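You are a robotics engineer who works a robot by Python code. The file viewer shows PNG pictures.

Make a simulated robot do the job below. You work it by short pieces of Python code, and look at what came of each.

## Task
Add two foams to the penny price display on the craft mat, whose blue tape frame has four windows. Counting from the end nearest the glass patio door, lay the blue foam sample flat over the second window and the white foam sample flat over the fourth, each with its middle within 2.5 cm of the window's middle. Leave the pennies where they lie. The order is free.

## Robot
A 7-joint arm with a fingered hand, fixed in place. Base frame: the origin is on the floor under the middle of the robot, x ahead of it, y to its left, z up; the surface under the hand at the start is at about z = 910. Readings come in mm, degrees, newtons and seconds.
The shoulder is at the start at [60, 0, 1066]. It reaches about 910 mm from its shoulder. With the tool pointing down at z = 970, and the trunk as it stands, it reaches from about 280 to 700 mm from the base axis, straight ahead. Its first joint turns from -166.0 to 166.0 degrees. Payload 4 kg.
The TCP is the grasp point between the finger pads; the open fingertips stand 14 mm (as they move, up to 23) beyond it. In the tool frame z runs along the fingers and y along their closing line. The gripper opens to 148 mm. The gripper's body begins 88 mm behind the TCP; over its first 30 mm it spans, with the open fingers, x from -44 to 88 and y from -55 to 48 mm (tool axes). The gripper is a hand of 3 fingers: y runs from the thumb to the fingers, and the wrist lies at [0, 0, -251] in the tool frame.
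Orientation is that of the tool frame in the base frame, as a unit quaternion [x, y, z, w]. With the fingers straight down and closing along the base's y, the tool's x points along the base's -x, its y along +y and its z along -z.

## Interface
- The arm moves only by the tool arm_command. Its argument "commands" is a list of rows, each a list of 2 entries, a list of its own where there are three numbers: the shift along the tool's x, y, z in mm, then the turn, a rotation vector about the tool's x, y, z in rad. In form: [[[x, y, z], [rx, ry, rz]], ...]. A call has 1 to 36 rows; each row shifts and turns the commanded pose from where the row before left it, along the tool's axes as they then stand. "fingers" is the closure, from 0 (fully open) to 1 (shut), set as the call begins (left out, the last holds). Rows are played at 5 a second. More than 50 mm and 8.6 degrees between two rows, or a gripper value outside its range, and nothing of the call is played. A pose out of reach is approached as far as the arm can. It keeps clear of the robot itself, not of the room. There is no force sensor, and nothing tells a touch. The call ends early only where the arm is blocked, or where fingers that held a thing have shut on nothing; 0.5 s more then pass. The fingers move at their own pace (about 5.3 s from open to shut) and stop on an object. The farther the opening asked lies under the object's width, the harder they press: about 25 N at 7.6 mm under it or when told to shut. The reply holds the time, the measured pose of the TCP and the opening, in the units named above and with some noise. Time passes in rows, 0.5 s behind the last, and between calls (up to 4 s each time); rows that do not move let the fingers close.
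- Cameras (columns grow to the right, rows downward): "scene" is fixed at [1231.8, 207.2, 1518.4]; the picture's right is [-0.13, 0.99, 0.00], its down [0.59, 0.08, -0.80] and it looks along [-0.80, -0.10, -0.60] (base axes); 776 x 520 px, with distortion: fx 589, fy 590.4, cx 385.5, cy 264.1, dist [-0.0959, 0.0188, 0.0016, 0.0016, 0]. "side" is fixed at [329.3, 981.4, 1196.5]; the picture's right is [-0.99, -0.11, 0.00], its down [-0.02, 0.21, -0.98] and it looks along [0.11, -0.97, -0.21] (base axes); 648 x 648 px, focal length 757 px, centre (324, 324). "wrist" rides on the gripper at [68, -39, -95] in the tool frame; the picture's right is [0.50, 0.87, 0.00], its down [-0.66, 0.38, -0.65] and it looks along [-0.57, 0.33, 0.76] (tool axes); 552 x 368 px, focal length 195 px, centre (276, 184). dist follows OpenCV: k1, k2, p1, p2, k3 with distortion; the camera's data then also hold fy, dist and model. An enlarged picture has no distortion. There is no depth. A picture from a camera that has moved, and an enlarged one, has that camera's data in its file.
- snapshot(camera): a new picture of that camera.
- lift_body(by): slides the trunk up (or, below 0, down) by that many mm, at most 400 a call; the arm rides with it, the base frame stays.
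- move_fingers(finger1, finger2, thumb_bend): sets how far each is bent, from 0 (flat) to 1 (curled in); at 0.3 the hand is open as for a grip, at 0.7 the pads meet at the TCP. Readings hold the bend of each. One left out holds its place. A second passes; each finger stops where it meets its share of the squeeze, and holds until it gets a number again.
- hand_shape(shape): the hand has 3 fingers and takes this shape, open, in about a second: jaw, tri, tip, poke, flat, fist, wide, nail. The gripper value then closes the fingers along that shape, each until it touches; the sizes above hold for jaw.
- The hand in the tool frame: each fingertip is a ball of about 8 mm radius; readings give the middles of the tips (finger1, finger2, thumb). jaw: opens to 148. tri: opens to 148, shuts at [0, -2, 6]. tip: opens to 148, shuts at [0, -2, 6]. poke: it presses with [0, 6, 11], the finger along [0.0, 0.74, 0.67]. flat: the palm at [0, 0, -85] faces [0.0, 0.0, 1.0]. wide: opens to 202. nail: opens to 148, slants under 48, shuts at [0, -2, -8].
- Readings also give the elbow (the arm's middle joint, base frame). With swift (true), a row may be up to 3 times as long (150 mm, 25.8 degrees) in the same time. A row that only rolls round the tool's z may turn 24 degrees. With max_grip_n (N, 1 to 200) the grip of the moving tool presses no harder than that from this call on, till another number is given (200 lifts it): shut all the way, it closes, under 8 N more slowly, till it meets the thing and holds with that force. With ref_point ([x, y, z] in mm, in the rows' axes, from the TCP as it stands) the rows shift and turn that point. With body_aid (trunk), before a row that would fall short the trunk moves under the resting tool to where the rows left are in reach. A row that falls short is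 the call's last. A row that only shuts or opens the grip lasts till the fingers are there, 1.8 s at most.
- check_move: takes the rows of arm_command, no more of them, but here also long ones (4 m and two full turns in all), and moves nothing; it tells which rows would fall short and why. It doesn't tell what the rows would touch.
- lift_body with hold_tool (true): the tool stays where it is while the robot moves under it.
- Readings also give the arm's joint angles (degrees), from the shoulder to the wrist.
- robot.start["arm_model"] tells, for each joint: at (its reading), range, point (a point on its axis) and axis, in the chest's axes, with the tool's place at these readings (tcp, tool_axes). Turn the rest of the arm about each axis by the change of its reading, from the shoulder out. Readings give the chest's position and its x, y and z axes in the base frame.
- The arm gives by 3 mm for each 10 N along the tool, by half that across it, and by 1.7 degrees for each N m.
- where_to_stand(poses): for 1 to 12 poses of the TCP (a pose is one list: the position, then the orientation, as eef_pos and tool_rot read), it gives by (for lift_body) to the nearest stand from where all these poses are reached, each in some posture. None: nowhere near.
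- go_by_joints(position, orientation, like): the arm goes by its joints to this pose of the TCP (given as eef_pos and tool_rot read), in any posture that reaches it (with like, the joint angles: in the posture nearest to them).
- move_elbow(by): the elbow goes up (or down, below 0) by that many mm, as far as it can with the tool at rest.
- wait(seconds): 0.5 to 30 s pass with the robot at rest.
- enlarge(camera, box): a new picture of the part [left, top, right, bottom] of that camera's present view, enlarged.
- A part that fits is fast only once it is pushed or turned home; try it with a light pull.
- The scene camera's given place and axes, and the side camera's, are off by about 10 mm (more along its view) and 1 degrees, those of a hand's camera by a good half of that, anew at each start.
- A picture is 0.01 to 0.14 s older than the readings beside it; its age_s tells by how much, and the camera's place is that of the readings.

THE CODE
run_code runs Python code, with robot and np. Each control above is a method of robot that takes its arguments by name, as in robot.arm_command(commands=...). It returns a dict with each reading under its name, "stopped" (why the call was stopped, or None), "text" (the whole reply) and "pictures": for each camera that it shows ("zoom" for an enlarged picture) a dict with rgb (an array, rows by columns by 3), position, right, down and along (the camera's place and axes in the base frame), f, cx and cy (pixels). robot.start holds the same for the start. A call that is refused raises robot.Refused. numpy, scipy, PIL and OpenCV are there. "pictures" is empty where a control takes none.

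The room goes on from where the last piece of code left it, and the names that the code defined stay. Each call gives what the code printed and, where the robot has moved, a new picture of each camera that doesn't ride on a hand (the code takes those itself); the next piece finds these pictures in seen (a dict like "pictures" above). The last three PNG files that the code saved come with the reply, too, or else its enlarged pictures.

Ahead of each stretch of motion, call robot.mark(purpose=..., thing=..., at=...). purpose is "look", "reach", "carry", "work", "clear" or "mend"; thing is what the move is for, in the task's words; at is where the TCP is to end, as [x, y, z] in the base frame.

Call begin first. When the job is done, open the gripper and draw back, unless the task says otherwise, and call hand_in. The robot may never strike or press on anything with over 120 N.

Request:
begin()

```text
The code runs in /workdir/runs/start0.
time_s: 0.0
eef_pos: [319.7, 391.1, 1099.9]
tool_rot: [0.0, 1.0, 0.001, 0.0]
width: 148.3
shape: jaw
bend: [0.3, 0.3, 0.3]
fingertips: [[70.5, 41.5, 6.1], [-71.5, 40.8, 6.4], [0.1, -82.1, 6.0]]
joint angles: [-52.5, 19.2, 5.3, 81.0, -1.8, 79.9, -32.2]
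elbow: [145.4, 118.4, 1373.7]
trunk travel left (down, up): [-501.0, 89.0]
chest position: [-0.0, 0.2, 1066.4]
chest axes: [[1.0, 0.0, 0.0], [0.0, 1.0, -0.0002], [0.0, 0.0002, 1.0]]
at 0 s; pictures: scene, side
```

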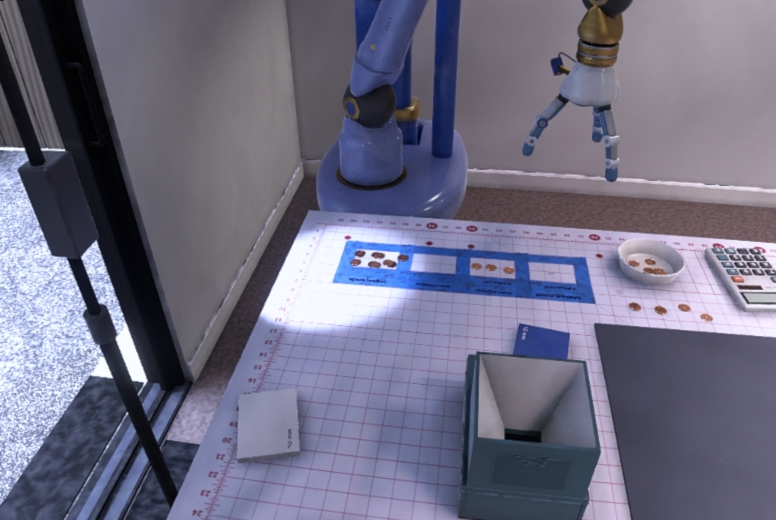

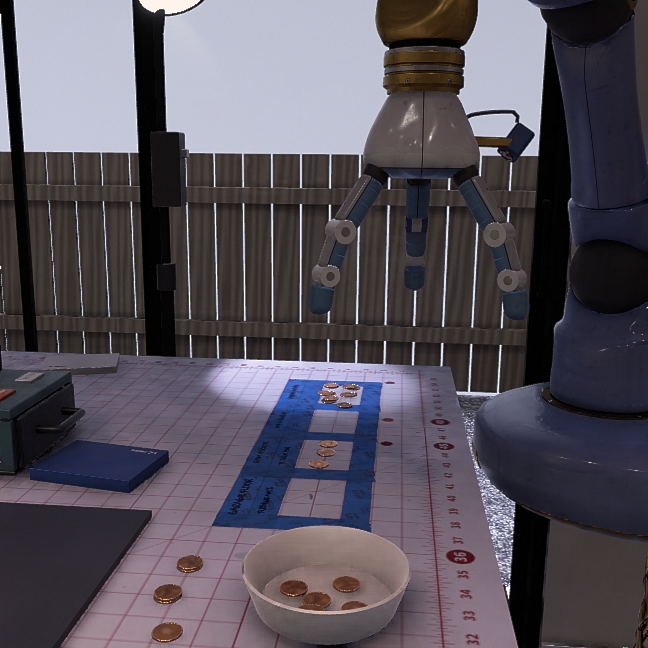

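```python
from PIL import Image
import json
print(robot.start.keys())
print(robot.start['arm_model'])
for k,p in robot.start['pictures'].items():
    print(k,{a:b for a,b in p.items() if a!='rgb'})
def save(p,n): Image.fromarray(np.asarray(p['rgb']).astype(np.uint8)).save(n)
Z={}
def zoom(name,cam,box):
    r=robot.enlarge(camera=cam,box=box); p=r['pictures']['zoom']; Z[name]=p; save(p,name+'.png'); print(name,p['rgb'].shape,{a:b for a,b in p.items() if a!='rgb'}); return p
zoom('s_frame','scene',[320,210,620,330])
zoom('s_blue','scene',[480,300,610,390])
zoom('s_white','scene',[205,375,335,475])
```

```text
dict_keys(['stopped', 'text', 'time_s', 'eef_pos', 'tool_rot', 'width', 'shape', 'bend', 'fingertips', 'joint angles', 'elbow', 'trunk travel left (down, up)', 'chest position', 'chest axes', 'pictures', 'arm_model'])
{'at': [-52.47, 19.2, 5.29, 80.96, -1.77, 79.93, -32.22], 'range': [[-164.0, 164.0], [-84.0, 118.0], [-147.0, 147.0], [2.0, 147.0], [-164.0, 164.0], [-115.0, 115.0], [-172.0, 172.0]], 'point': [[60.0, -0.2, -161.7], [60.0, -0.2, 0.2], [80.2, 26.1, 95.6], [145.6, 116.8, 306.1], [204.3, 207.8, 324.0], [319.7, 391.0, 285.6], [319.7, 391.0, 215.6]], 'axis': [[0.0, 0.0002, -1.0], [-0.7931, 0.6091, 0.0001], [0.2003, 0.2606, 0.9444], [-0.8428, 0.5374, 0.0304], [0.5249, 0.833, -0.1747], [-0.8461, 0.5331, 0.0001], [0.0, 0.0002, -1.0]], 'slides': [False, False, False, False, False, False, False], 'tcp': [319.7, 391.1, 34.9], 'tool_axes': [[-1.0, -0.0001, 0.0], [-0.0001, 1.0, 0.0002], [0.0, 0.0002, -1.0]]}
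scene {'position': array([1231.8,  207.2, 1518.4]), 'right': array([-0.1268,  0.9919,  0.    ]), 'down': array([ 0.5909,  0.0755, -0.8032]), 'along': array([-0.7968, -0.1018, -0.5957]), 'f': 589.0, 'cx': 385.5, 'cy': 264.1, 'fy': 590.4, 'dist': array([-0.0959,  0.0188,  0.0016,  0.0016,  0.    ]), 'model': 'radial', 'age_s': 0.101}
wrist {'position': array([ 251.5,  352.5, 1194. ]), 'right': array([-4.997e-01,  8.663e-01, -6.000e-04]), 'down': array([0.6556, 0.3786, 0.6533]), 'along': array([ 0.5662,  0.326 , -0.757 ]), 'f': 194.7, 'cx': 276.0, 'cy': 184.0, 'age_s': 0.081}
side {'position': array([ 329.3,  981.4, 1196.5]), 'right': array([-0.9941, -0.1082,  0.    ]), 'down': array([-0.0231,  0.212 , -0.977 ]), 'along': array([ 0.1057, -0.9713, -0.2132]), 'f': 756.6, 'cx': 324.0, 'cy': 324.0, 'age_s': 0.093}
s_frame (519, 776, 3) {'position': array([1231.8,  207.2, 1518.4]), 'right': array([-0.1268,  0.9919,  0.    ]), 'down': array([ 0.5909,  0.0755, -0.8032]), 'along': array([-0.7968, -0.1018, -0.5957]), 'f': 1505.5, 'cx': 167.9, 'cy': 244.7, 'age_s': 0.101}
s_blue (519, 776, 3) {'position': array([1231.8,  207.2, 1518.4]), 'right': array([-0.1268,  0.9919,  0.    ]), 'down': array([ 0.5909,  0.0755, -0.8032]), 'along': array([-0.7968, -0.1018, -0.5957]), 'f': 3342.2, 'cx': -527.7, 'cy': -203.9, 'age_s': 0.101}
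s_white (519, 776, 3) {'position': array([1231.8,  207.2, 1518.4]), 'right': array([-0.1268,  0.9919,  0.    ]), 'down': array([ 0.5909,  0.0755, -0.8032]), 'along': array([-0.7968, -0.1018, -0.5957]), 'f': 2952.4, 'cx': 977.8, 'cy': -556.6, 'age_s': 0.101}
at 0 s; pictures: s_frame.png, s_blue.png, s_white.png
```

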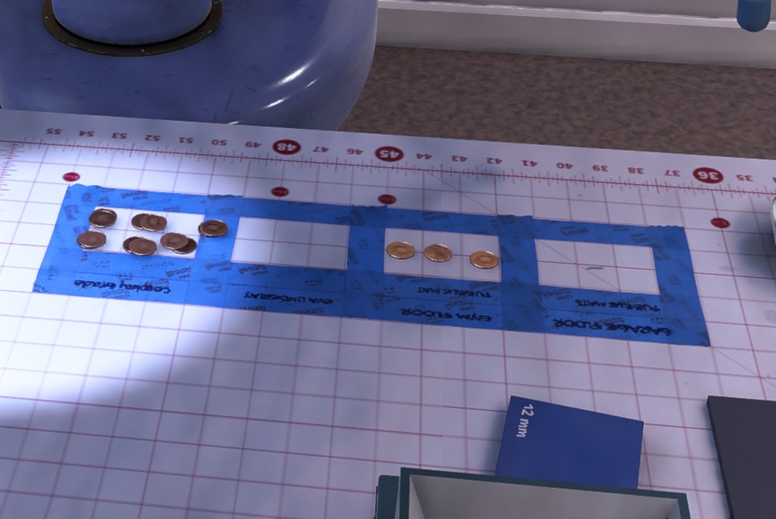

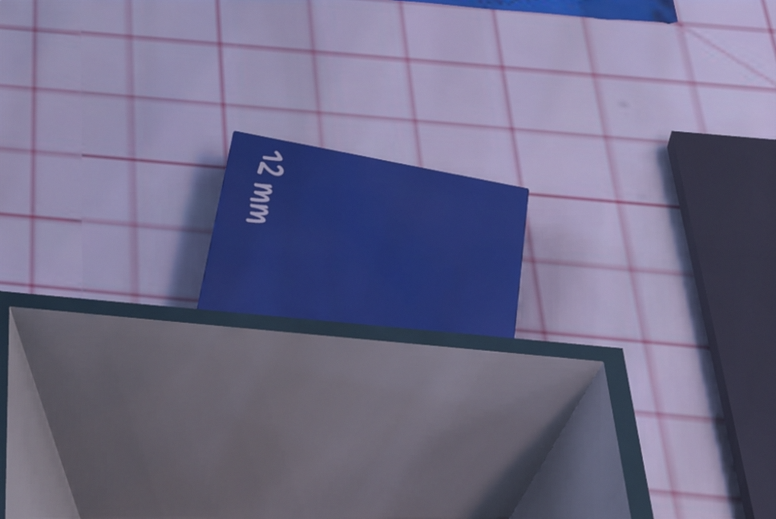

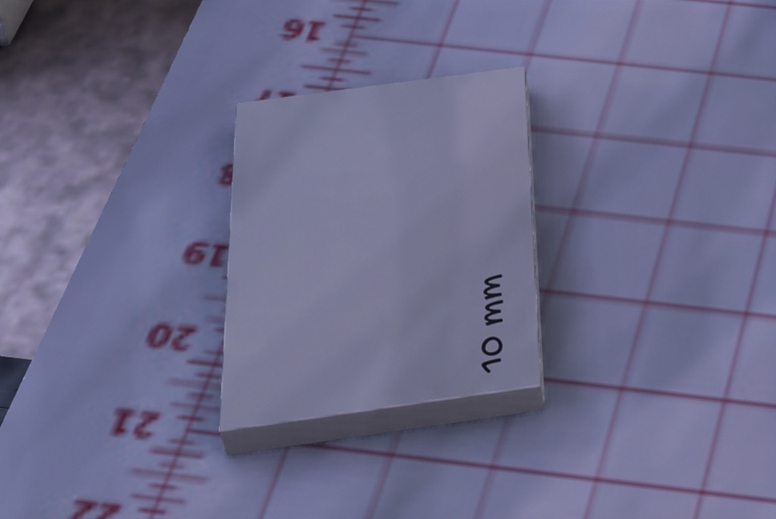

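```python
zoom('d_blue','side',[0,340,190,530])
zoom('d_frame','side',[200,360,400,560])
w0=robot.snapshot(camera='wrist')['pictures']['wrist']
Image.fromarray(w0['rgb']).resize((1104,736),Image.LANCZOS).save('w0.png')
```

```text
d_blue (648, 648, 3) {'position': array([ 329.3,  981.4, 1196.5]), 'right': array([-0.9941, -0.1082,  0.    ]), 'down': array([-0.0231,  0.212 , -0.977 ]), 'along': array([ 0.1057, -0.9713, -0.2132]), 'f': 2580.4, 'cx': 1105.0, 'cy': -54.6, 'age_s': 0.093}
d_frame (648, 648, 3) {'position': array([ 329.3,  981.4, 1196.5]), 'right': array([-0.9941, -0.1082,  0.    ]), 'down': array([-0.0231,  0.212 , -0.977 ]), 'along': array([ 0.1057, -0.9713, -0.2132]), 'f': 2451.4, 'cx': 401.8, 'cy': -116.6, 'age_s': 0.093}
at 0 s; pictures: d_blue.png, d_frame.png, w0.png
```

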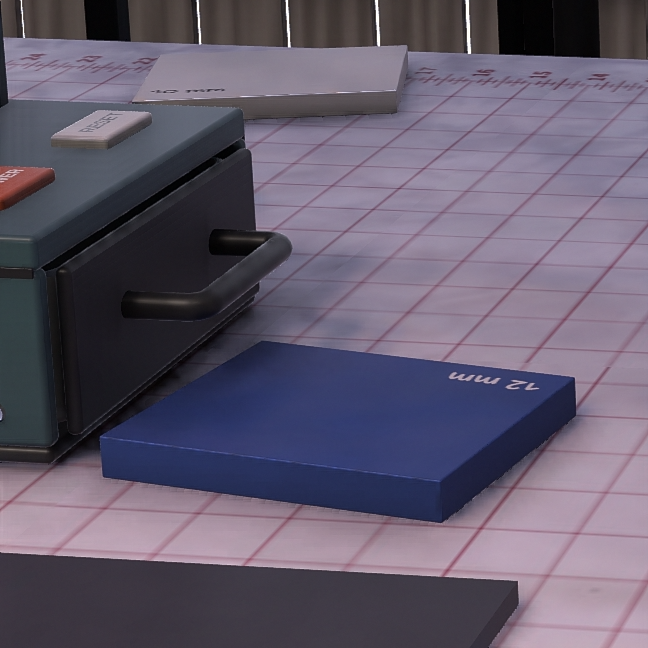

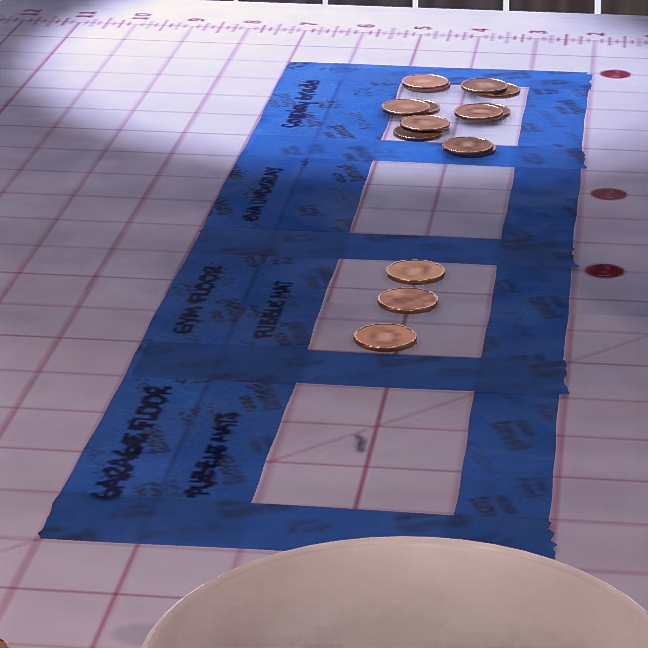

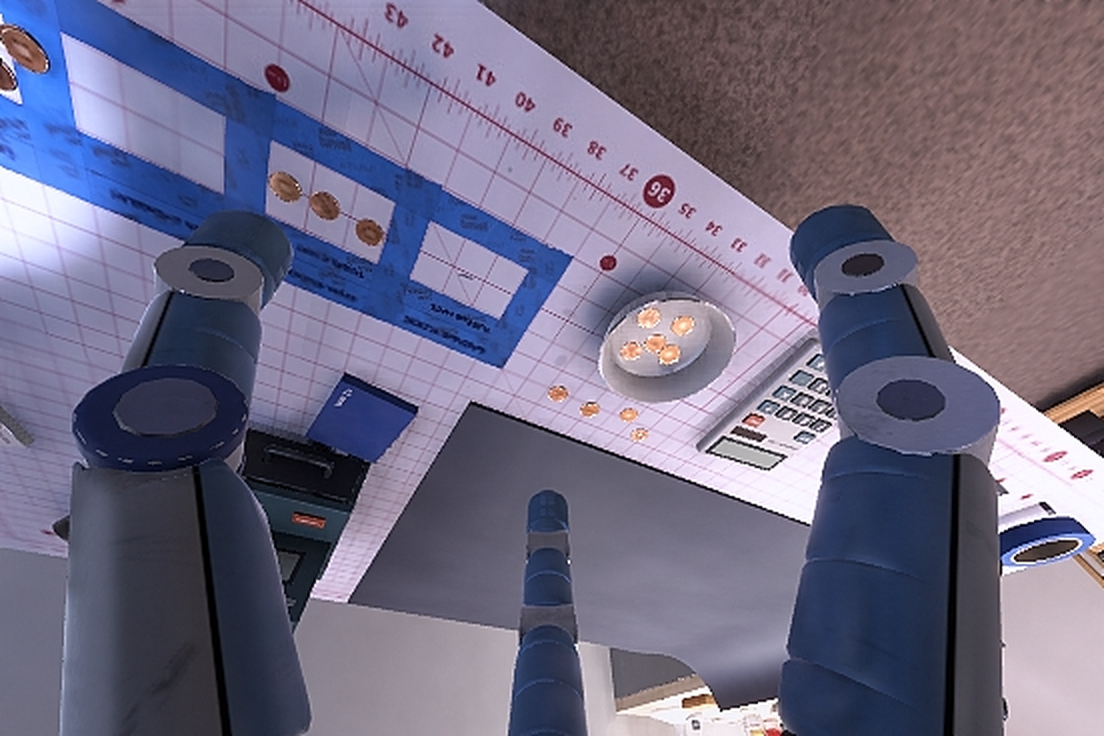

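```python
np.set_printoptions(precision=1,suppress=True,linewidth=150)
def ray(p,u,v):
    d=np.array(p['along'])+np.array(p['right'])*(u-p['cx'])/p['f']+np.array(p['down'])*(v-p['cy'])/p['f']
    return np.array(p['position'],float),d/np.linalg.norm(d)
def bp(p,u,v,z=910):
    o,d=ray(p,u,v); return o+d*(z-o[2])/d[2]
def proj(p,X):
    q=np.array(X)-p['position']; zz=q@p['along']
    return np.array([p['cx']+p['f']*(q@p['right'])/zz,p['cy']+p['f']*(q@p['down'])/zz])
print('win2 scene',[bp(Z['s_frame'],*q) for q in [(239,217),(349,226),(347,270),(231,261)]])
print('win2 side',[bp(Z['d_frame'],*q) for q in [(514,167),(501,239),(351,233),(373,161)]])
print('win2 wrist',[bp(w0,q[0]/2,q[1]/2) for q in [(61,32),(226,115),(224,193),(76,128)]])
print('win4 scene',[bp(Z['s_frame'],*q) for q in [(535,239),(652,247),(660,294),(539,285)]])
print('win4 side',[bp(Z['d_frame'],*q) for q in [(474,392),(455,515),(252,502),(297,383)]])
print('win4 wrist',[bp(w0,q[0]/2,q[1]/2) for q in [(431,222),(529,270),(499,319),(409,279)]])
print('blue scene',[bp(Z['s_blue'],*q,922) for q in [(234,131),(528,188)]])
print('blue side',[bp(Z['d_blue'],*q,922) for q in [(575,377),(442,481),(100,436),(263,341)]])
print('blue wrist',[bp(w0,q[0]/2,q[1]/2,922) for q in [(343,378),(417,412),(372,463),(306,435)]])
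print('white scene',[bp(Z['s_white'],*q,920) for q in [(237,103),(525,68),(541,385),(220,431)]])
print('white side',[bp(Z['d_blue'],*q,920) for q in [(407,45),(397,91),(132,101),(160,54)]])
zoom('w_blue','wrist',[100,170,240,263])
zoom('w_frame','wrist',[0,0,300,200])
zoom('s_box','scene',[420,320,720,520])
```

```text
win2 scene [array([379.7, 148.2, 910. ]), array([380.7, 224.4, 910. ]), array([430.9, 224.6, 910. ]), array([430.8, 147.4, 910. ])]
win2 side [array([379.8, 145.6, 910. ]), array([379.4, 218.6, 910. ]), array([429.3, 218.4, 910. ]), array([430.8, 144.5, 910. ])]
win2 wrist [array([387.2, 117.3, 910. ]), array([385.8, 197.3, 910. ]), array([438.8, 197.3, 910. ]), array([440.9, 115.7, 910. ])]
win4 scene [array([379.8, 350.7, 910. ]), array([379. , 428.6, 910. ]), array([430.8, 427.2, 910. ]), array([431.1, 349.9, 910. ])]
win4 side [array([378.6, 340.4, 910. ]), array([377.5, 415.1, 910. ]), array([429.4, 413.6, 910. ]), array([429. , 339.7, 910. ])]
win4 wrist [array([386.4, 328.4, 910. ]), array([384.3, 407.8, 910. ]), array([438.2, 406.8, 910. ]), array([439.5, 327.8, 910. ])]
blue scene [array([555.8, 323.5, 922. ]), array([568.2, 397.7, 922. ])]
blue side [array([552.3, 315.5, 922. ]), array([564.4, 387.8, 922. ]), array([665.4, 369.8, 922. ]), array([651.9, 298.1, 922. ])]
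blue wrist [array([564.4, 305. , 922. ]), array([575.5, 379.8, 922. ]), array([687.3, 360.7, 922. ]), array([671.5, 286.6, 922. ])]
white scene [array([743.2, -50.5, 920. ]), array([721.9,  21.2, 920. ]), array([817.6,  49.5, 920. ]), array([839.6, -22. , 920. ])]
white side [array([741.1, -47.7, 920. ]), array([717.9,  23.4, 920. ]), array([816.2,  48.9, 920. ]), array([839. , -21.8, 920. ])]
w_blue (368, 552, 3) {'position': array([ 251.5,  352.5, 1194. ]), 'right': array([-0.5,  0.9, -0. ]), 'down': array([0.7, 0.4, 0.7]), 'along': array([ 0.6,  0.3, -0.8]), 'f': 767.5, 'cx': 693.9, 'cy': 55.9, 'age_s': 0.081}
w_frame (368, 552, 3) {'position': array([ 251.5,  352.5, 1194. ]), 'right': array([-0.5,  0.9, -0. ]), 'down': array([0.7, 0.4, 0.7]), 'along': array([ 0.6,  0.3, -0.8]), 'f': 358.2, 'cx': 507.8, 'cy': 338.6, 'age_s': 0.081}
s_box (519, 776, 3) {'position': array([1231.8,  207.2, 1518.4]), 'right': array([-0.1,  1. ,  0. ]), 'down': array([ 0.6,  0.1, -0.8]), 'along': array([-0.8, -0.1, -0.6]), 'f': 1451.5, 'cx': -85.2, 'cy': -137.6, 'age_s': 0.101}
at 0 s; pictures: w_blue.png, w_frame.png, s_box.png
```

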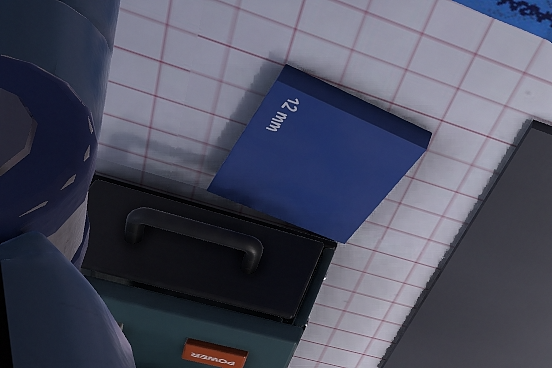

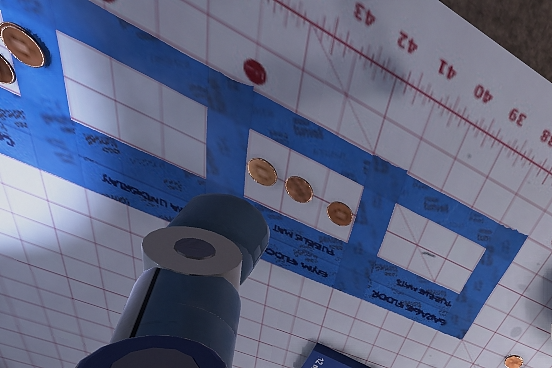

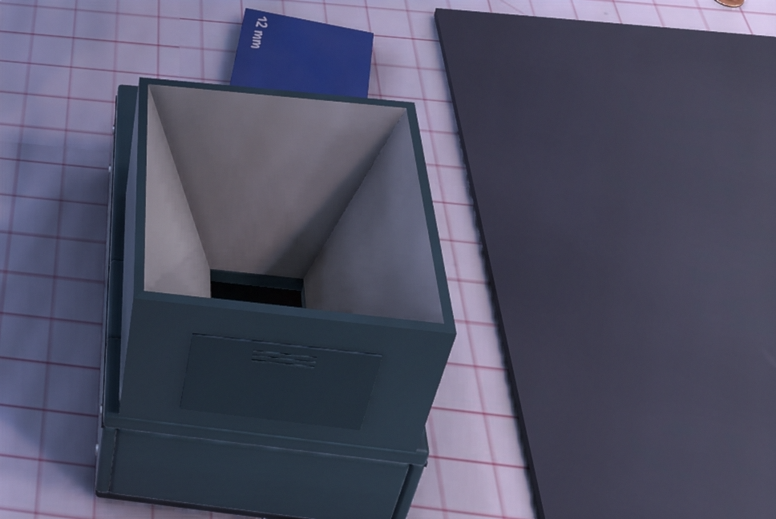

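```python
from scipy.spatial.transform import Rotation as Rot
from PIL import ImageDraw
st=robot.start
def tips_world(r):
    R=Rot.from_quat(r['tool_rot']).as_matrix(); return np.array(r['eef_pos'])+np.array(r['fingertips'])@R.T
T0=tips_world(st); print(T0)
def overlay(p,pts,name,rad=8,scale=1):
    im=Image.fromarray(p['rgb']).convert('RGB')
    if scale!=1: im=im.resize((im.width*scale,im.height*scale),Image.LANCZOS)
    d=ImageDraw.Draw(im)
    for X in pts:
        u,v=proj(p,X)*scale; rr=rad*p['f']*scale/((np.array(X)-p['position'])@p['along'])
        d.ellipse([u-rr,v-rr,u+rr,v+rr],outline=(255,255,0)); d.point([u,v],fill=(255,0,0))
        print(name,round(u,1),round(v,1),round(rr,1))
    im.save(name)
zoom('s_hand','scene',[495,90,645,190]); zoom('d_hand','side',[295,130,545,380])
overlay(Z['s_hand'],T0,'a.png'); overlay(Z['d_hand'],T0,'b.png'); overlay(w0,T0,'c.png',scale=2)
```

```text
[[ 249.2  432.6 1093.9]
 [ 391.2  431.9 1093.6]
 [ 319.6  309.  1093.7]]
s_hand (519, 776, 3) {'position': array([1231.8,  207.2, 1518.4]), 'right': array([-0.1,  1. ,  0. ]), 'down': array([ 0.6,  0.1, -0.8]), 'along': array([-0.8, -0.1, -0.6]), 'f': 2925.6, 'cx': -546.3, 'cy': 888.0, 'age_s': 0.101}
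d_hand (648, 648, 3) {'position': array([ 329.3,  981.4, 1196.5]), 'right': array([-1. , -0.1,  0. ]), 'down': array([-0. ,  0.2, -1. ]), 'along': array([ 0.1, -1. , -0.2]), 'f': 1961.1, 'cx': 75.2, 'cy': 502.8, 'age_s': 0.093}
a.png 459.4 245.0 23.1
a.png 524.8 437.7 26.0
a.png 107.5 313.9 24.1
b.png 574.1 451.7 28.7
b.png 67.9 442.2 27.9
b.png 314.9 380.8 23.3
c.png 825.3 226.4 31.0
c.png 550.0 488.6 17.2
c.png 273.8 223.1 31.1
at 0 s; pictures: a.png, b.png, c.png
```

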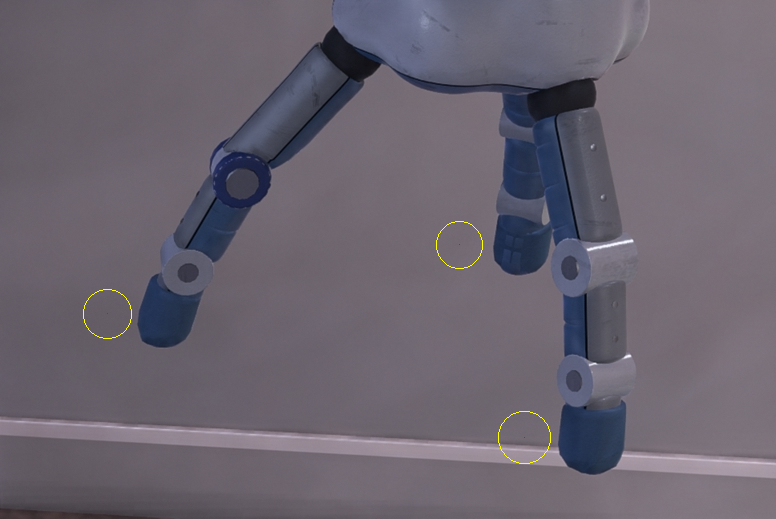

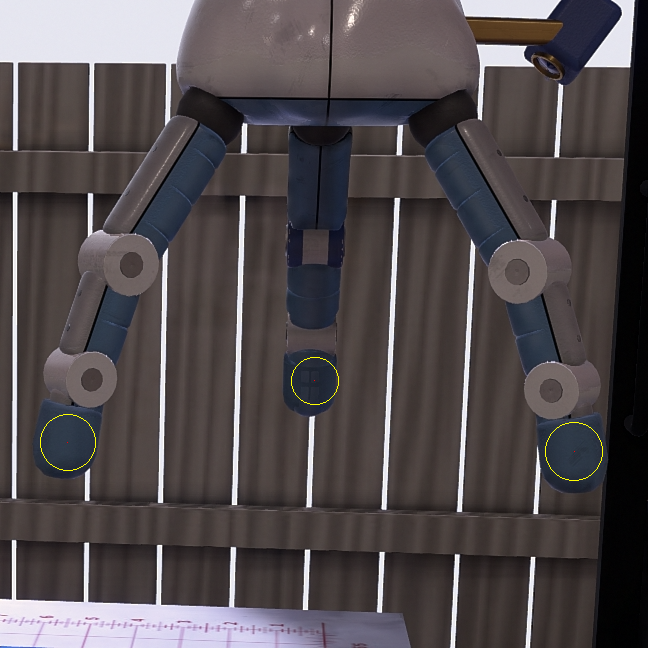

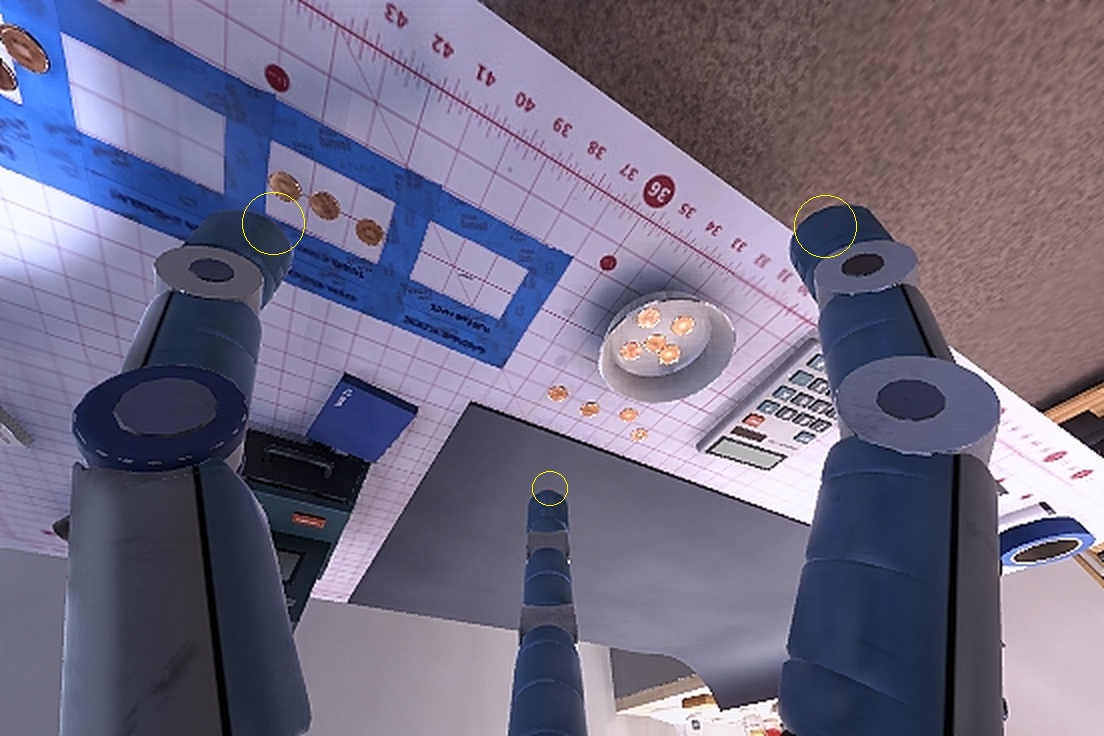

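```python
from scipy.optimize import least_squares
Z['w0']=w0
w02=dict(w0); w02['f']=w0['f']*2; w02['cx']=w0['cx']*2; w02['cy']=w0['cy']*2; Z['w02']=w02
camof=lambda n:{'s':0,'d':1,'w':2}[n[0]]
obs=[]  # (pic, point name, u,v, sigma)
def add(pic,names,uvs,s=1.5):
    for n,q in zip(names,uvs): obs.append((pic,n,q[0],q[1],s))
W2=['w2a','w2b','w2c','w2d'];W4=['w4a','w4b','w4c','w4d'];W3=['w3a','w3b','w3c','w3d']
add('s_frame',W2,[(239,217),(349,226),(347,270),(231,261)])
add('d_frame',W2,[(514,167),(501,239),(351,233),(373,161)])
add('w02',W2,[(61,32),(226,115),(224,193),(76,128)])
add('s_frame',W4,[(535,239),(652,247),(660,294),(539,285)])
add('d_frame',W4,[(474,392),(455,515),(252,502),(297,383)])
add('w02',W4,[(431,222),(529,270),(499,319),(409,279)])
add('s_frame',W3,[(385,228),(498,236),(502,282),(385,273)])
add('d_frame',W3,[(496,265),(482,357),(308,349),(339,259)])
add('w02',W3[:3],[(271,140),(395,202),(376,263)])
B=['ba','bb','bc','bd'];Wh=['ha','hb','hc','hd']
add('s_blue',B[:2],[(234,131),(528,188)],2)
add('d_blue',B,[(575,377),(442,481),(100,436),(263,341)])
add('w_blue',B,[(279,80),(427,148),(343,243),(207,190)],3)
add('s_white',Wh,[(237,103),(525,68),(541,385),(220,431)],2)
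add('d_blue',Wh,[(407,45),(397,91),(132,101),(160,54)])
add('s_blue',['k'],[(672,131)],2);add('d_blue',['k'],[(518,581)]);add('w02',['k'],[(471,405)],2)
F=['f0','f1','f2']
add('s_hand',F,[(522,250),(592,446),(166,321)],3)
add('d_hand',F,[(575,463),(65,449),(309,391)],3)
add('w02',F,[(828,241),(547,508),(255,245)],5)
known={'f0':T0[0],'f1':T0[1],'f2':T0[2]}
hgt={}
def height(n):
    if n in hgt: return hgt[n]
    return {'w':0,'b':12,'h':10}.get(n[0],None)
def corr(p,c):
    A=np.array([p['right'],p['down'],p['along']]).T
    A2=A@Rot.from_rotvec(np.radians(c[3:])).as_matrix()
    q=dict(p); q['position']=np.array(p['position'])+A@c[:3]; q['right'],q['down'],q['along']=A2.T
    return q
def solve(verbose=True):
    global C,P,ZT
    names=sorted({o[1] for o in obs if o[1] not in known})
    x0=[0.]*18+[910.]
    for n in names:
        o=[o for o in obs if o[1]==n][0]; x0+=list(bp(Z[o[0]],o[2],o[3],910+(height(n) or 0)))
    def res(x,det=False):
        c=x[:18].reshape(3,6); pts=dict(zip(names,x[19:].reshape(-1,3))); pts.update(known)
        cams={k:corr(Z[k],c[camof(k)]) for k in {o[0] for o in obs}}
        r=[]
        for pic,n,u,v,s in obs:
            e=(proj(cams[pic],pts[n])-[u,v]); r+=list(e/s)
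            if det and np.abs(e/s).max()>1.3: print(pic,n,e)
        for n in names:
            if height(n) is not None: r.append((pts[n][2]-x[18]-height(n))/0.3)
        r+=list(c[0]/[8,8,14,.8,.8,.8])+list(c[1]/[8,8,14,.8,.8,.8])+list(c[2]/[5,5,8,.5,.5,.5]); r.append((x[18]-910)/4)
        return np.array(r)
    s=least_squares(res,np.array(x0)); x=s.x
    C=x[:18].reshape(3,6); ZT=x[18]; P=dict(zip(names,x[19:].reshape(-1,3)))
    cov=np.linalg.inv(s.jac.T@s.jac); sd=np.sqrt(np.diag(cov))
    if verbose:
        res(x,True); print('cost',s.cost,len(s.fun)); print(np.round(C,2).tolist()); print('table',ZT,sd[18])
        for i,n in enumerate(names): print(n,P[n],sd[19+3*i:22+3*i])
        for G in (W2,W3,W4,B,Wh):
            q=np.array([P[n] for n in G]); print(G[0],'ctr',q.mean(0),'sides',np.linalg.norm(q-np.roll(q,-1,0),axis=1),'ang',np.degrees(np.arctan2(*((q[2]+q[3]-q[0]-q[1])[[1,0]]))))
solve()
```

```text
cost 10.63242484594205 169
[[-0.51, -7.25, 2.67, -0.17, -1.04, 0.08], [-5.77, 2.6, 2.73, 0.5, 0.65, -0.36], [0.7, -6.08, 4.55, 0.25, 0.39, 0.67]]
table 910.3636870271038 0.962948918488646
ba [550.8 306.1 922.3] [1.4 1.2 1. ]
bb [563.1 380.1 922.3] [1.3 1.2 1. ]
bc [663.1 362.8 922.3] [1.9 1.8 1. ]
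bd [649.8 289.4 922.4] [1.9 1.8 1. ]
ha [739.5 -67.6 920.4] [2.9 2.9 1. ]
hb [717.2   4.5 920.2] [2.7 2.6 1. ]
hc [813.7  34.5 920.4] [3.  2.7 1. ]
hd [836.2 -37.5 920.5] [3.2 3.  1. ]
k [529.5 422.  916.4] [1.2 1.1 1. ]
w2a [376.1 128.3 910.3] [1.3 1.6 1. ]
w2b [376.2 204.5 910.3] [1.1 1.3 1. ]
w2c [426.6 204.9 910.3] [1.2 1.3 1. ]
w2d [427.6 127.3 910.4] [1.4 1.7 1. ]
w3a [376.5 229.1 910.4] [1.  1.2 1. ]
w3b [376.  305.4 910.4] [0.8 1.  1. ]
w3c [427.4 305.6 910.4] [0.9 1.  1. ]
w3d [427.5 230.2 910.4] [1.1 1.4 1. ]
w4a [376.6 330.6 910.4] [0.8 0.9 1. ]
w4b [375.9 407.6 910.4] [0.7 0.9 1. ]
w4c [427.9 406.6 910.5] [0.8 0.9 1. ]
w4d [427.3 330.2 910.4] [0.9 1.  1. ]
w2a ctr [401.6 166.3 910.3] sides [76.2 50.3 77.6 51.4] ang -0.28642190052397226
w3a ctr [401.8 267.6 910.4] sides [76.3 51.4 75.4 51. ] ang 0.733954968973291
w4a ctr [401.9 368.8 910.4] sides [77.  52.  76.3 50.7] ang -0.8014126678259396
ba ctr [606.7 334.6 922.3] sides [ 75.1 101.6  74.6 100.4] ang -9.690965603524608
ha ctr [776.6 -16.5 920.4] sides [ 75.4 101.1  75.5 101.3] ang 17.25374341960371
at 0 s; pictures: none, as the robot has not moved
```

```python
def cam(k): return corr(Z[k],C[camof(k)])
def tri(*vs):
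    A=np.zeros((3,3));b=np.zeros(3);L=[]
    for k,u,v in vs:
        o,d=ray(cam(k),u,v);M=np.eye(3)-np.outer(d,d);A+=M;b+=M@o;L.append((M,o))
    X=np.linalg.solve(A,b);return X,[round(np.linalg.norm(M@(X-o)),1) for M,o in L]
print('handle',tri(('d_blue',125,304),('w_blue',249,266)),tri(('d_blue',208,304),('w_blue',256,243)),tri(('d_blue',280,243),('w_blue',137,214)),tri(('d_blue',213,240),('w_blue',131,237)))
print('drawer top corner',tri(('d_blue',68,266),('w_blue',296,318)))
print('pennies',[bp(cam('s_frame'),*q,912)[:2] for q in [(213,228),(174,240),(184,244),(152,222),(142,246),(400,249),(437,252),(484,259)]])
print('pennies side',[bp(cam('d_frame'),*q,912)[:2] for q in [(468,144),(425,122),(418,130),(415,269),(408,298),(385,335)]])
print('bowl rim',[bp(cam('w02'),*q,945) for q in [(599,358),(668,292),(736,335),(660,401),(620,312)]])
def Rtool(yaw,tilt):
    # tool y along heading yaw; fingers tilted outward along heading by tilt
    y=np.array([np.cos(np.radians(yaw)),np.sin(np.radians(yaw)),0]); z=np.array([0,0,-1.]); t=np.radians(tilt)
    y2=y*np.cos(t)-z*np.sin(t); z2=z*np.cos(t)+y*np.sin(t)
    return np.array([np.cross(y2,z2),y2,z2]).T
for tilt,back in [(0,6),(0,38),(5,38),(9,44),(12,47)]:
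    R=Rtool(17.25,tilt); p=np.array([776.6,-16.5,930])-back*np.array([np.cos(.301),np.sin(.301),0])
    print(tilt,back,robot.where_to_stand(poses=[list(p)+list(Rot.from_matrix(R).as_quat())])['text'])
print(robot.start['text'])
zoom('s_pen','scene',[335,230,465,300])
zoom('d_box','side',[0,200,240,520])
zoom('w_box','wrist',[60,190,260,330])
```

```text
handle (array([674. , 322.7, 944.3]), [np.float64(0.4), np.float64(0.4)]) (array([649.8, 322.4, 945.1]), [np.float64(0.6), np.float64(0.6)]) (array([652.6, 267. , 944.8]), [np.float64(0.3), np.float64(0.3)]) (array([674.1, 266.2, 944.8]), [np.float64(0.0), np.float64(0.0)])
drawer top corner (array([672.5, 354.9, 966.5]), [np.float64(0.3), np.float64(0.3)])
pennies [array([393.1, 111.8]), array([410.2,  87.1]), array([413.9,  94.4]), array([391.4,  69.1]), array([419.7,  66.5]), array([401.4, 239.6]), array([401.6, 264.2]), array([405.6, 295.2])]
pennies side [array([394.3, 108.6]), array([412.6,  83.4]), array([414.3,  93.8]), array([401.8, 240.1]), array([401.6, 265.3]), array([405.5, 295.8])]
bowl rim [array([400.3, 485. , 945. ]), array([327.1, 493.7, 945. ]), array([330.2, 564.1, 945. ]), array([414.6, 559.9, 945. ]), array([357., 474., 945.])]
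0 6 by: None
0 38 by: None
5 38 by: None
9 44 by: None
12 47 by: None
time_s: 0.0
eef_pos: [319.7, 391.1, 1099.9]
tool_rot: [0.0, 1.0, 0.001, 0.0]
width: 148.3
shape: jaw
bend: [0.3, 0.3, 0.3]
fingertips: [[70.5, 41.5, 6.1], [-71.5, 40.8, 6.4], [0.1, -82.1, 6.0]]
joint angles: [-52.5, 19.2, 5.3, 81.0, -1.8, 79.9, -32.2]
elbow: [145.4, 118.4, 1373.7]
trunk travel left (down, up): [-501.0, 89.0]
chest position: [-0.0, 0.2, 1066.4]
chest axes: [[1.0, 0.0, 0.0], [0.0, 1.0, -0.0002], [0.0, 0.0002, 1.0]]
s_pen (519, 776, 3) {'position': array([1231.8,  207.2, 1518.4]), 'right': array([-0.1,  1. ,  0. ]), 'down': array([ 0.6,  0.1, -0.8]), 'along': array([-0.8, -0.1, -0.6]), 'f': 3509.5, 'cx': 301.4, 'cy': 254.4, 'age_s': 0.101}
d_box (648, 648, 3) {'position': array([ 329.3,  981.4, 1196.5]), 'right': array([-1. , -0.1,  0. ]), 'down': array([-0. ,  0.2, -1. ]), 'along': array([ 0.1, -1. , -0.2]), 'f': 1532.1, 'cx': 656.1, 'cy': 251.1, 'age_s': 0.093}
w_box (368, 552, 3) {'position': array([ 251.5,  352.5, 1194. ]), 'right': array([-0.5,  0.9, -0. ]), 'down': array([0.7, 0.4, 0.7]), 'along': array([ 0.6,  0.3, -0.8]), 'f': 511.7, 'cx': 580.9, 'cy': -15.8, 'age_s': 0.081}
at 0 s; pictures: scene, side, s_pen.png, d_box.png, w_box.png
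```

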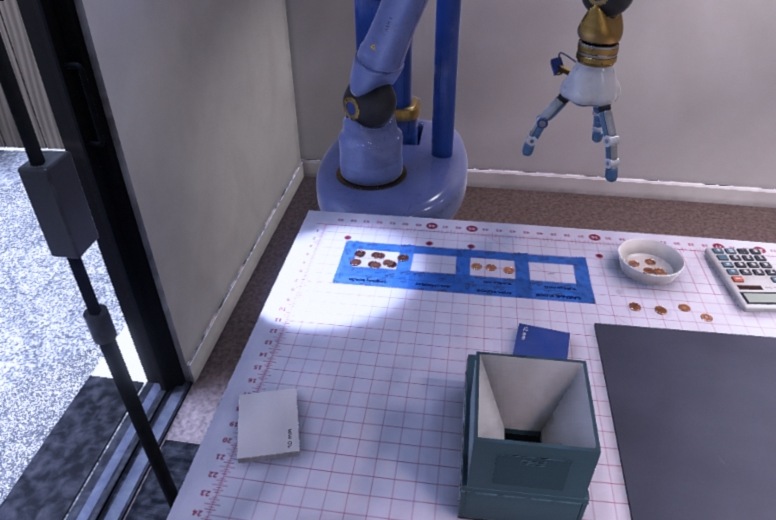

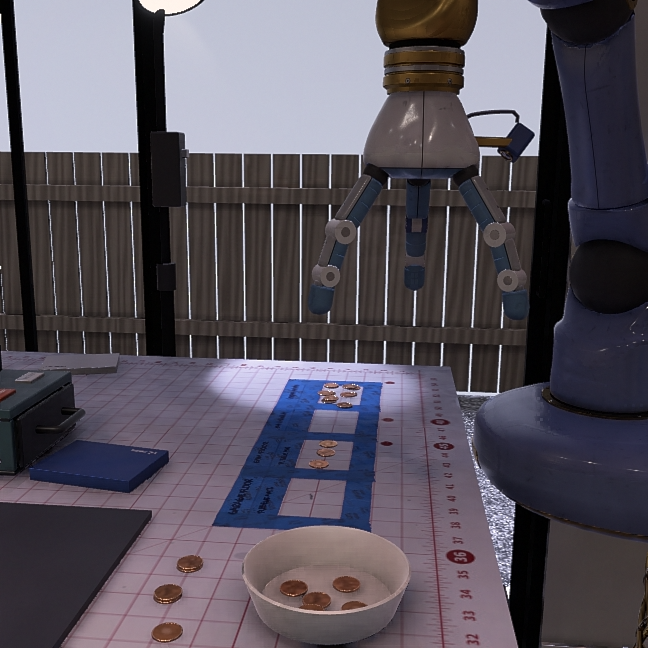

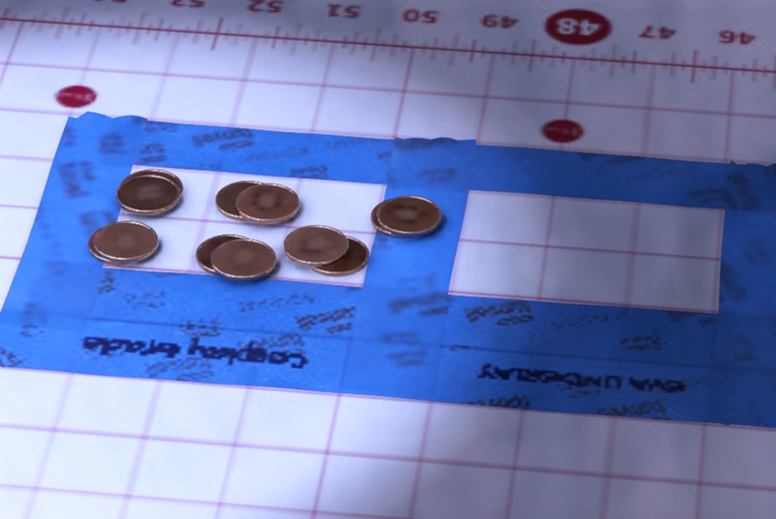

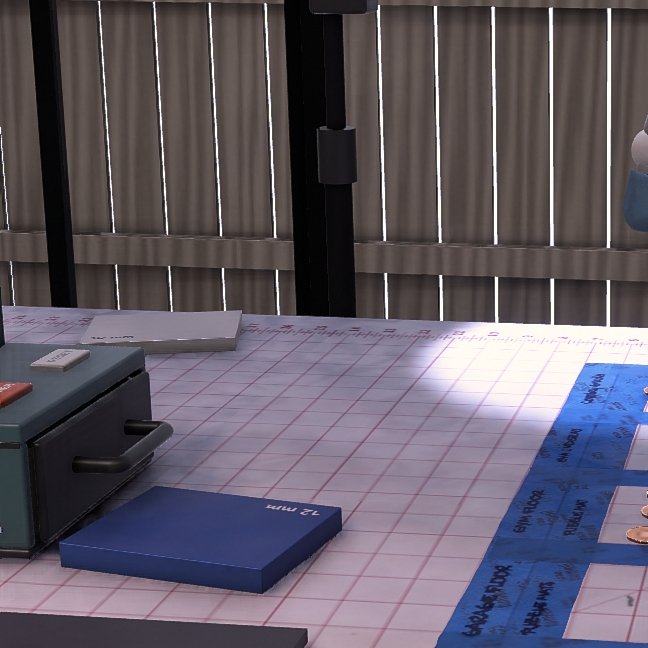

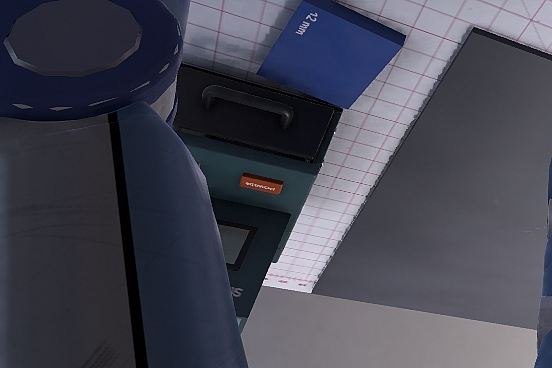

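```python
def pose(r): return np.array(r['eef_pos'],float),Rot.from_quat(r['tool_rot']).as_matrix()
def rows_from(p0,R0,poses):
    rows=[]
    for p,R in poses:
        rows.append([list(map(float,R0.T@(p-p0))),list(map(float,Rot.from_matrix(R0.T@R).as_rotvec()))]); p0,R0=p,R
    return rows
p0,R0=pose(st)
u=np.array([np.cos(.301),np.sin(.301),0])
for tilt,back in [(0,70),(0,85),(0,100),(5,38),(9,44),(12,47),(14,50),(16,50),(20,50),(25,50)]:
    R=Rtool(17.25,tilt); p=np.array([776.6,-16.5,930])-back*u
    w=p-251*R[:,2]
    print(tilt,back,'wristdist',round(np.linalg.norm(w-[60,0,1066])),robot.where_to_stand(poses=[list(p)+list(Rot.from_matrix(R).as_quat())])['text'])
    print('   ',robot.check_move(commands=rows_from(p0,R0,[(np.array([400,166,1000.]),Rtool(0,0)),(p+[-10,0,40],R),(p,R)]))['text'])
```

```text
0 70 wristdist 661 by: None
    every row is in reach
fingertips at the last pose, as now bent (base frame): [[728.0, 42.0, 925.0], [770.0, -93.0, 925.0], [632.0, -62.0, 925.0]]
0 85 wristdist 647 by: None
    every row is in reach
fingertips at the last pose, as now bent (base frame): [[714.0, 38.0, 925.0], [756.0, -98.0, 925.0], [617.0, -66.0, 925.0]]
0 100 wristdist 633 by: None
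    every row is in reach
fingertips at the last pose, as now bent (base frame): [[699.0, 34.0, 925.0], [741.0, -102.0, 925.0], [603.0, -71.0, 925.0]]
5 38 wristdist 670 by: None
    would fall short: row 2, 3 (row 2: the arm is stretched; short by 8.0 mm and 0.0 degrees; the last pose is in reach with the trunk moved by 50.0 mm; with body_aid the robot looks for a place from which the rows are in reach)
fingertips at the last pose, as now bent (base frame): [[759.0, 52.0, 929.0], [801.0, -84.0, 929.0], [663.0, -52.0, 918.0]]
9 44 wristdist 648 by: None
    every row is in reach
fingertips at the last pose, as now bent (base frame): [[753.0, 50.0, 932.0], [795.0, -85.0, 932.0], [658.0, -53.0, 913.0]]
12 47 wristdist 633 by: None
    every row is in reach
fingertips at the last pose, as now bent (base frame): [[750.0, 49.0, 934.0], [792.0, -86.0, 934.0], [656.0, -54.0, 908.0]]
14 50 wristdist 622 by: 0.0
    every row is in reach
fingertips at the last pose, as now bent (base frame): [[747.0, 49.0, 935.0], [789.0, -87.0, 935.0], [654.0, -55.0, 906.0]]
16 50 wristdist 614 by: 0.0
    every row is in reach
fingertips at the last pose, as now bent (base frame): [[747.0, 49.0, 937.0], [789.0, -87.0, 937.0], [655.0, -54.0, 903.0]]
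20 50 wristdist 598 by: 0.0
    every row is in reach
fingertips at the last pose, as now bent (base frame): [[747.0, 48.0, 939.0], [789.0, -87.0, 940.0], [657.0, -54.0, 898.0]]
25 50 wristdist 578 by: 0.0
    every row is in reach
fingertips at the last pose, as now bent (base frame): [[746.0, 48.0, 943.0], [788.0, -87.0, 943.0], [660.0, -53.0, 891.0]]
at 0 s; pictures: scene, side
```

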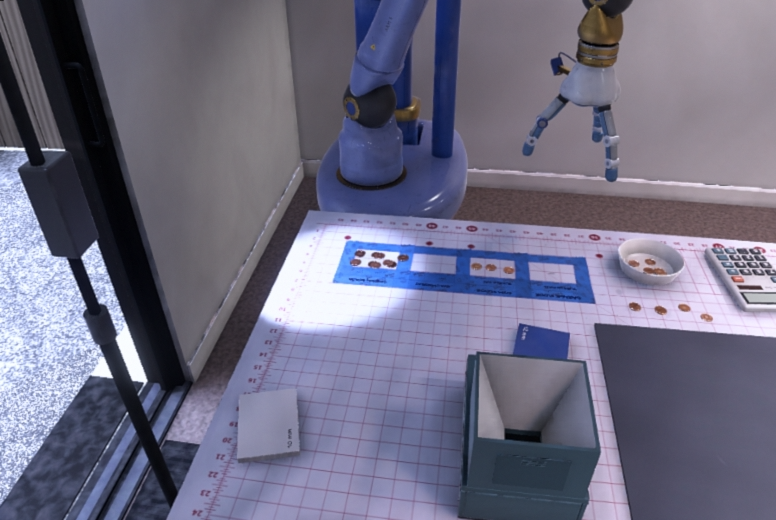

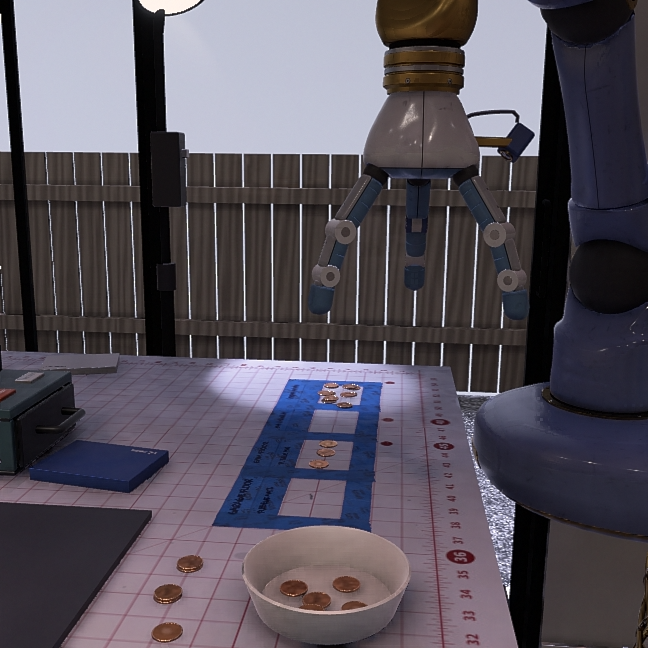

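```python
from math import comb
def ease(t): t=np.clip(t,0,1); return t*t*(3-2*t)
def bez(cp,s):
    n=len(cp)-1; return sum(comb(n,i)*s**i*(1-s)**(n-i)*np.array(c,float) for i,c in enumerate(cp))
def path(cp,Ra,Rb,n,r0=0.,r1=1.):
    ss=np.linspace(0,1,400); pts=np.array([bez(cp,s) for s in ss]); L=np.r_[0,np.cumsum(np.linalg.norm(np.diff(pts,axis=0),axis=1))]
    rv=Rot.from_matrix(Ra.T@Rb).as_rotvec(); out=[]
    for i in range(1,n+1):
        t=i/n; s=np.interp(ease(t)*L[-1],L,ss)
        out.append((bez(cp,s),Ra@Rot.from_rotvec(rv*ease((t-r0)/(r1-r0))).as_matrix()))
    return out
def lims(rows): return max(np.linalg.norm(r[0]) for r in rows),np.degrees(max(np.linalg.norm(r[1]) for r in rows))
cmd=[p0.copy(),R0.copy()]
log=[st]
def go(poses,**kw):
    rows=rows_from(cmd[0],cmd[1],poses)
    r=robot.arm_command(commands=rows,**kw); cmd[0],cmd[1]=poses[-1]; log.append(r); print(r['text']); print('aim',cmd[0],'tips',tips_world(r).tolist()); return r
def head(a): return np.array([np.cos(np.radians(a)),np.sin(np.radians(a)),0])
Rb=Rtool(-9.7,0); gb=np.array([606.7,334.6,935])-6*head(-9.7)
hov=gb+[-4,0,40]
ps=path([p0,p0+[130,-25,-10],hov+[-30,5,70],hov],R0,Rb,21,0,0.88)
rows=rows_from(p0,R0,ps); print(lims(rows)); ck=robot.check_move(commands=rows)['text']; print(ck)
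assert 'every row is in reach' in ck and lims(rows)[1]<8.6
robot.mark(purpose='reach',thing='blue foam sample',at=list(map(float,gb)))
r=go(ps,fingers=0.25)
w1=robot.snapshot(camera='wrist')['pictures']['wrist']; Z['w1']=w1
def x2(p):
    q=dict(p); q['f']=p['f']*2;q['cx']=p['cx']*2;q['cy']=p['cy']*2;q['rgb']=np.array(Image.fromarray(p['rgb']).resize((1104,736),Image.LANCZOS)); return q
Z['w12']=x2(w1); T1=tips_world(r)
def zoom(name,cam_,box):
    Z[name]=robot.enlarge(camera=cam_,box=box)['pictures']['zoom']; return Z[name]
def ov(k,tips,pts,name=None):
    p=cam(k); im=Image.fromarray(p['rgb']).convert('RGB'); d=ImageDraw.Draw(im)
    for X in tips:
        u,v=proj(p,X); rr=8*p['f']/((np.array(X)-p['position'])@p['along']); d.ellipse([u-rr,v-rr,u+rr,v+rr],outline=(255,255,0)); print(k,'tip',round(u,1),round(v,1),round(rr,1))
    for X in pts:
        u,v=proj(p,X); d.ellipse([u-2,v-2,u+2,v+2],outline=(0,255,0)); print(k,'pt',round(u,1),round(v,1))
    im.save((name or k)+'.png')
zoom('s_h1','scene',[470,240,630,360]); zoom('d_h1','side',[0,310,200,510])
for k in ['w12','s_h1','d_h1']: ov(k,T1,[P[n] for n in B])
```

```text
(np.float64(22.935585407485256), np.float64(8.07823013829293))
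every row is in reach
fingertips at the last pose, as now bent (base frame): [[649.0, 399.0, 969.0], [625.0, 259.0, 970.0], [516.0, 349.0, 969.0]]
time_s: 4.5
eef_pos: [595.8, 336.3, 973.5]
tool_rot: [0.764, 0.646, -0.001, 0.001]
width: 108.7
shape: jaw
bend: [0.4, 0.4, 0.41]
fingertips: [[55.0, 31.5, 6.6], [-54.8, 31.7, 5.2], [-0.6, -62.9, 5.4]]
joint angles: [-35.9, 59.6, -13.0, 33.8, 11.0, 87.3, 38.4]
elbow: [311.6, 173.3, 1207.6]
joints allow a turn about the tool's z of: [140.0, -220.0]
trunk travel left (down, up): [-501.0, 89.0]
chest position: [0.1, 0.2, 1066.4]
chest axes: [[1.0, 0.0, -0.0001], [0.0, 1.0, -0.0002], [0.0001, 0.0002, 1.0]]
aim [596.8 335.6 975. ] tips [[636.0019126605621, 385.28048179146344, 966.7525099549057], [617.9494422655428, 276.9789287662311, 968.4618738599061], [533.6739324325134, 346.1478366935927, 968.0868825011438]]
w12 tip 754.1 267.8 30.2
w12 tip 550.5 480.4 19.0
w12 tip 339.0 277.7 30.5
w12 pt 424.4 319.3
w12 pt 497.7 145.1
w12 pt 727.8 287.0
w12 pt 616.8 400.2
s_h1 tip 539.7 457.2 25.8
s_h1 tip 184.3 382.8 25.0
s_h1 tip 383.7 234.1 23.3
s_h1 pt 250.5 356.5
s_h1 pt 471.3 399.2
s_h1 pt 449.6 613.8
s_h1 pt 210.0 559.7
d_h1 tip 140.5 392.4 30.0
d_h1 tip 357.3 270.1 25.9
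d_h1 tip 557.7 355.3 28.7
d_h1 pt 546.2 455.3
d_h1 pt 419.8 553.8
d_h1 pt 95.1 511.4
d_h1 pt 249.9 421.2
at 4 s; pictures: scene, side, w12.png, s_h1.png, d_h1.png
```

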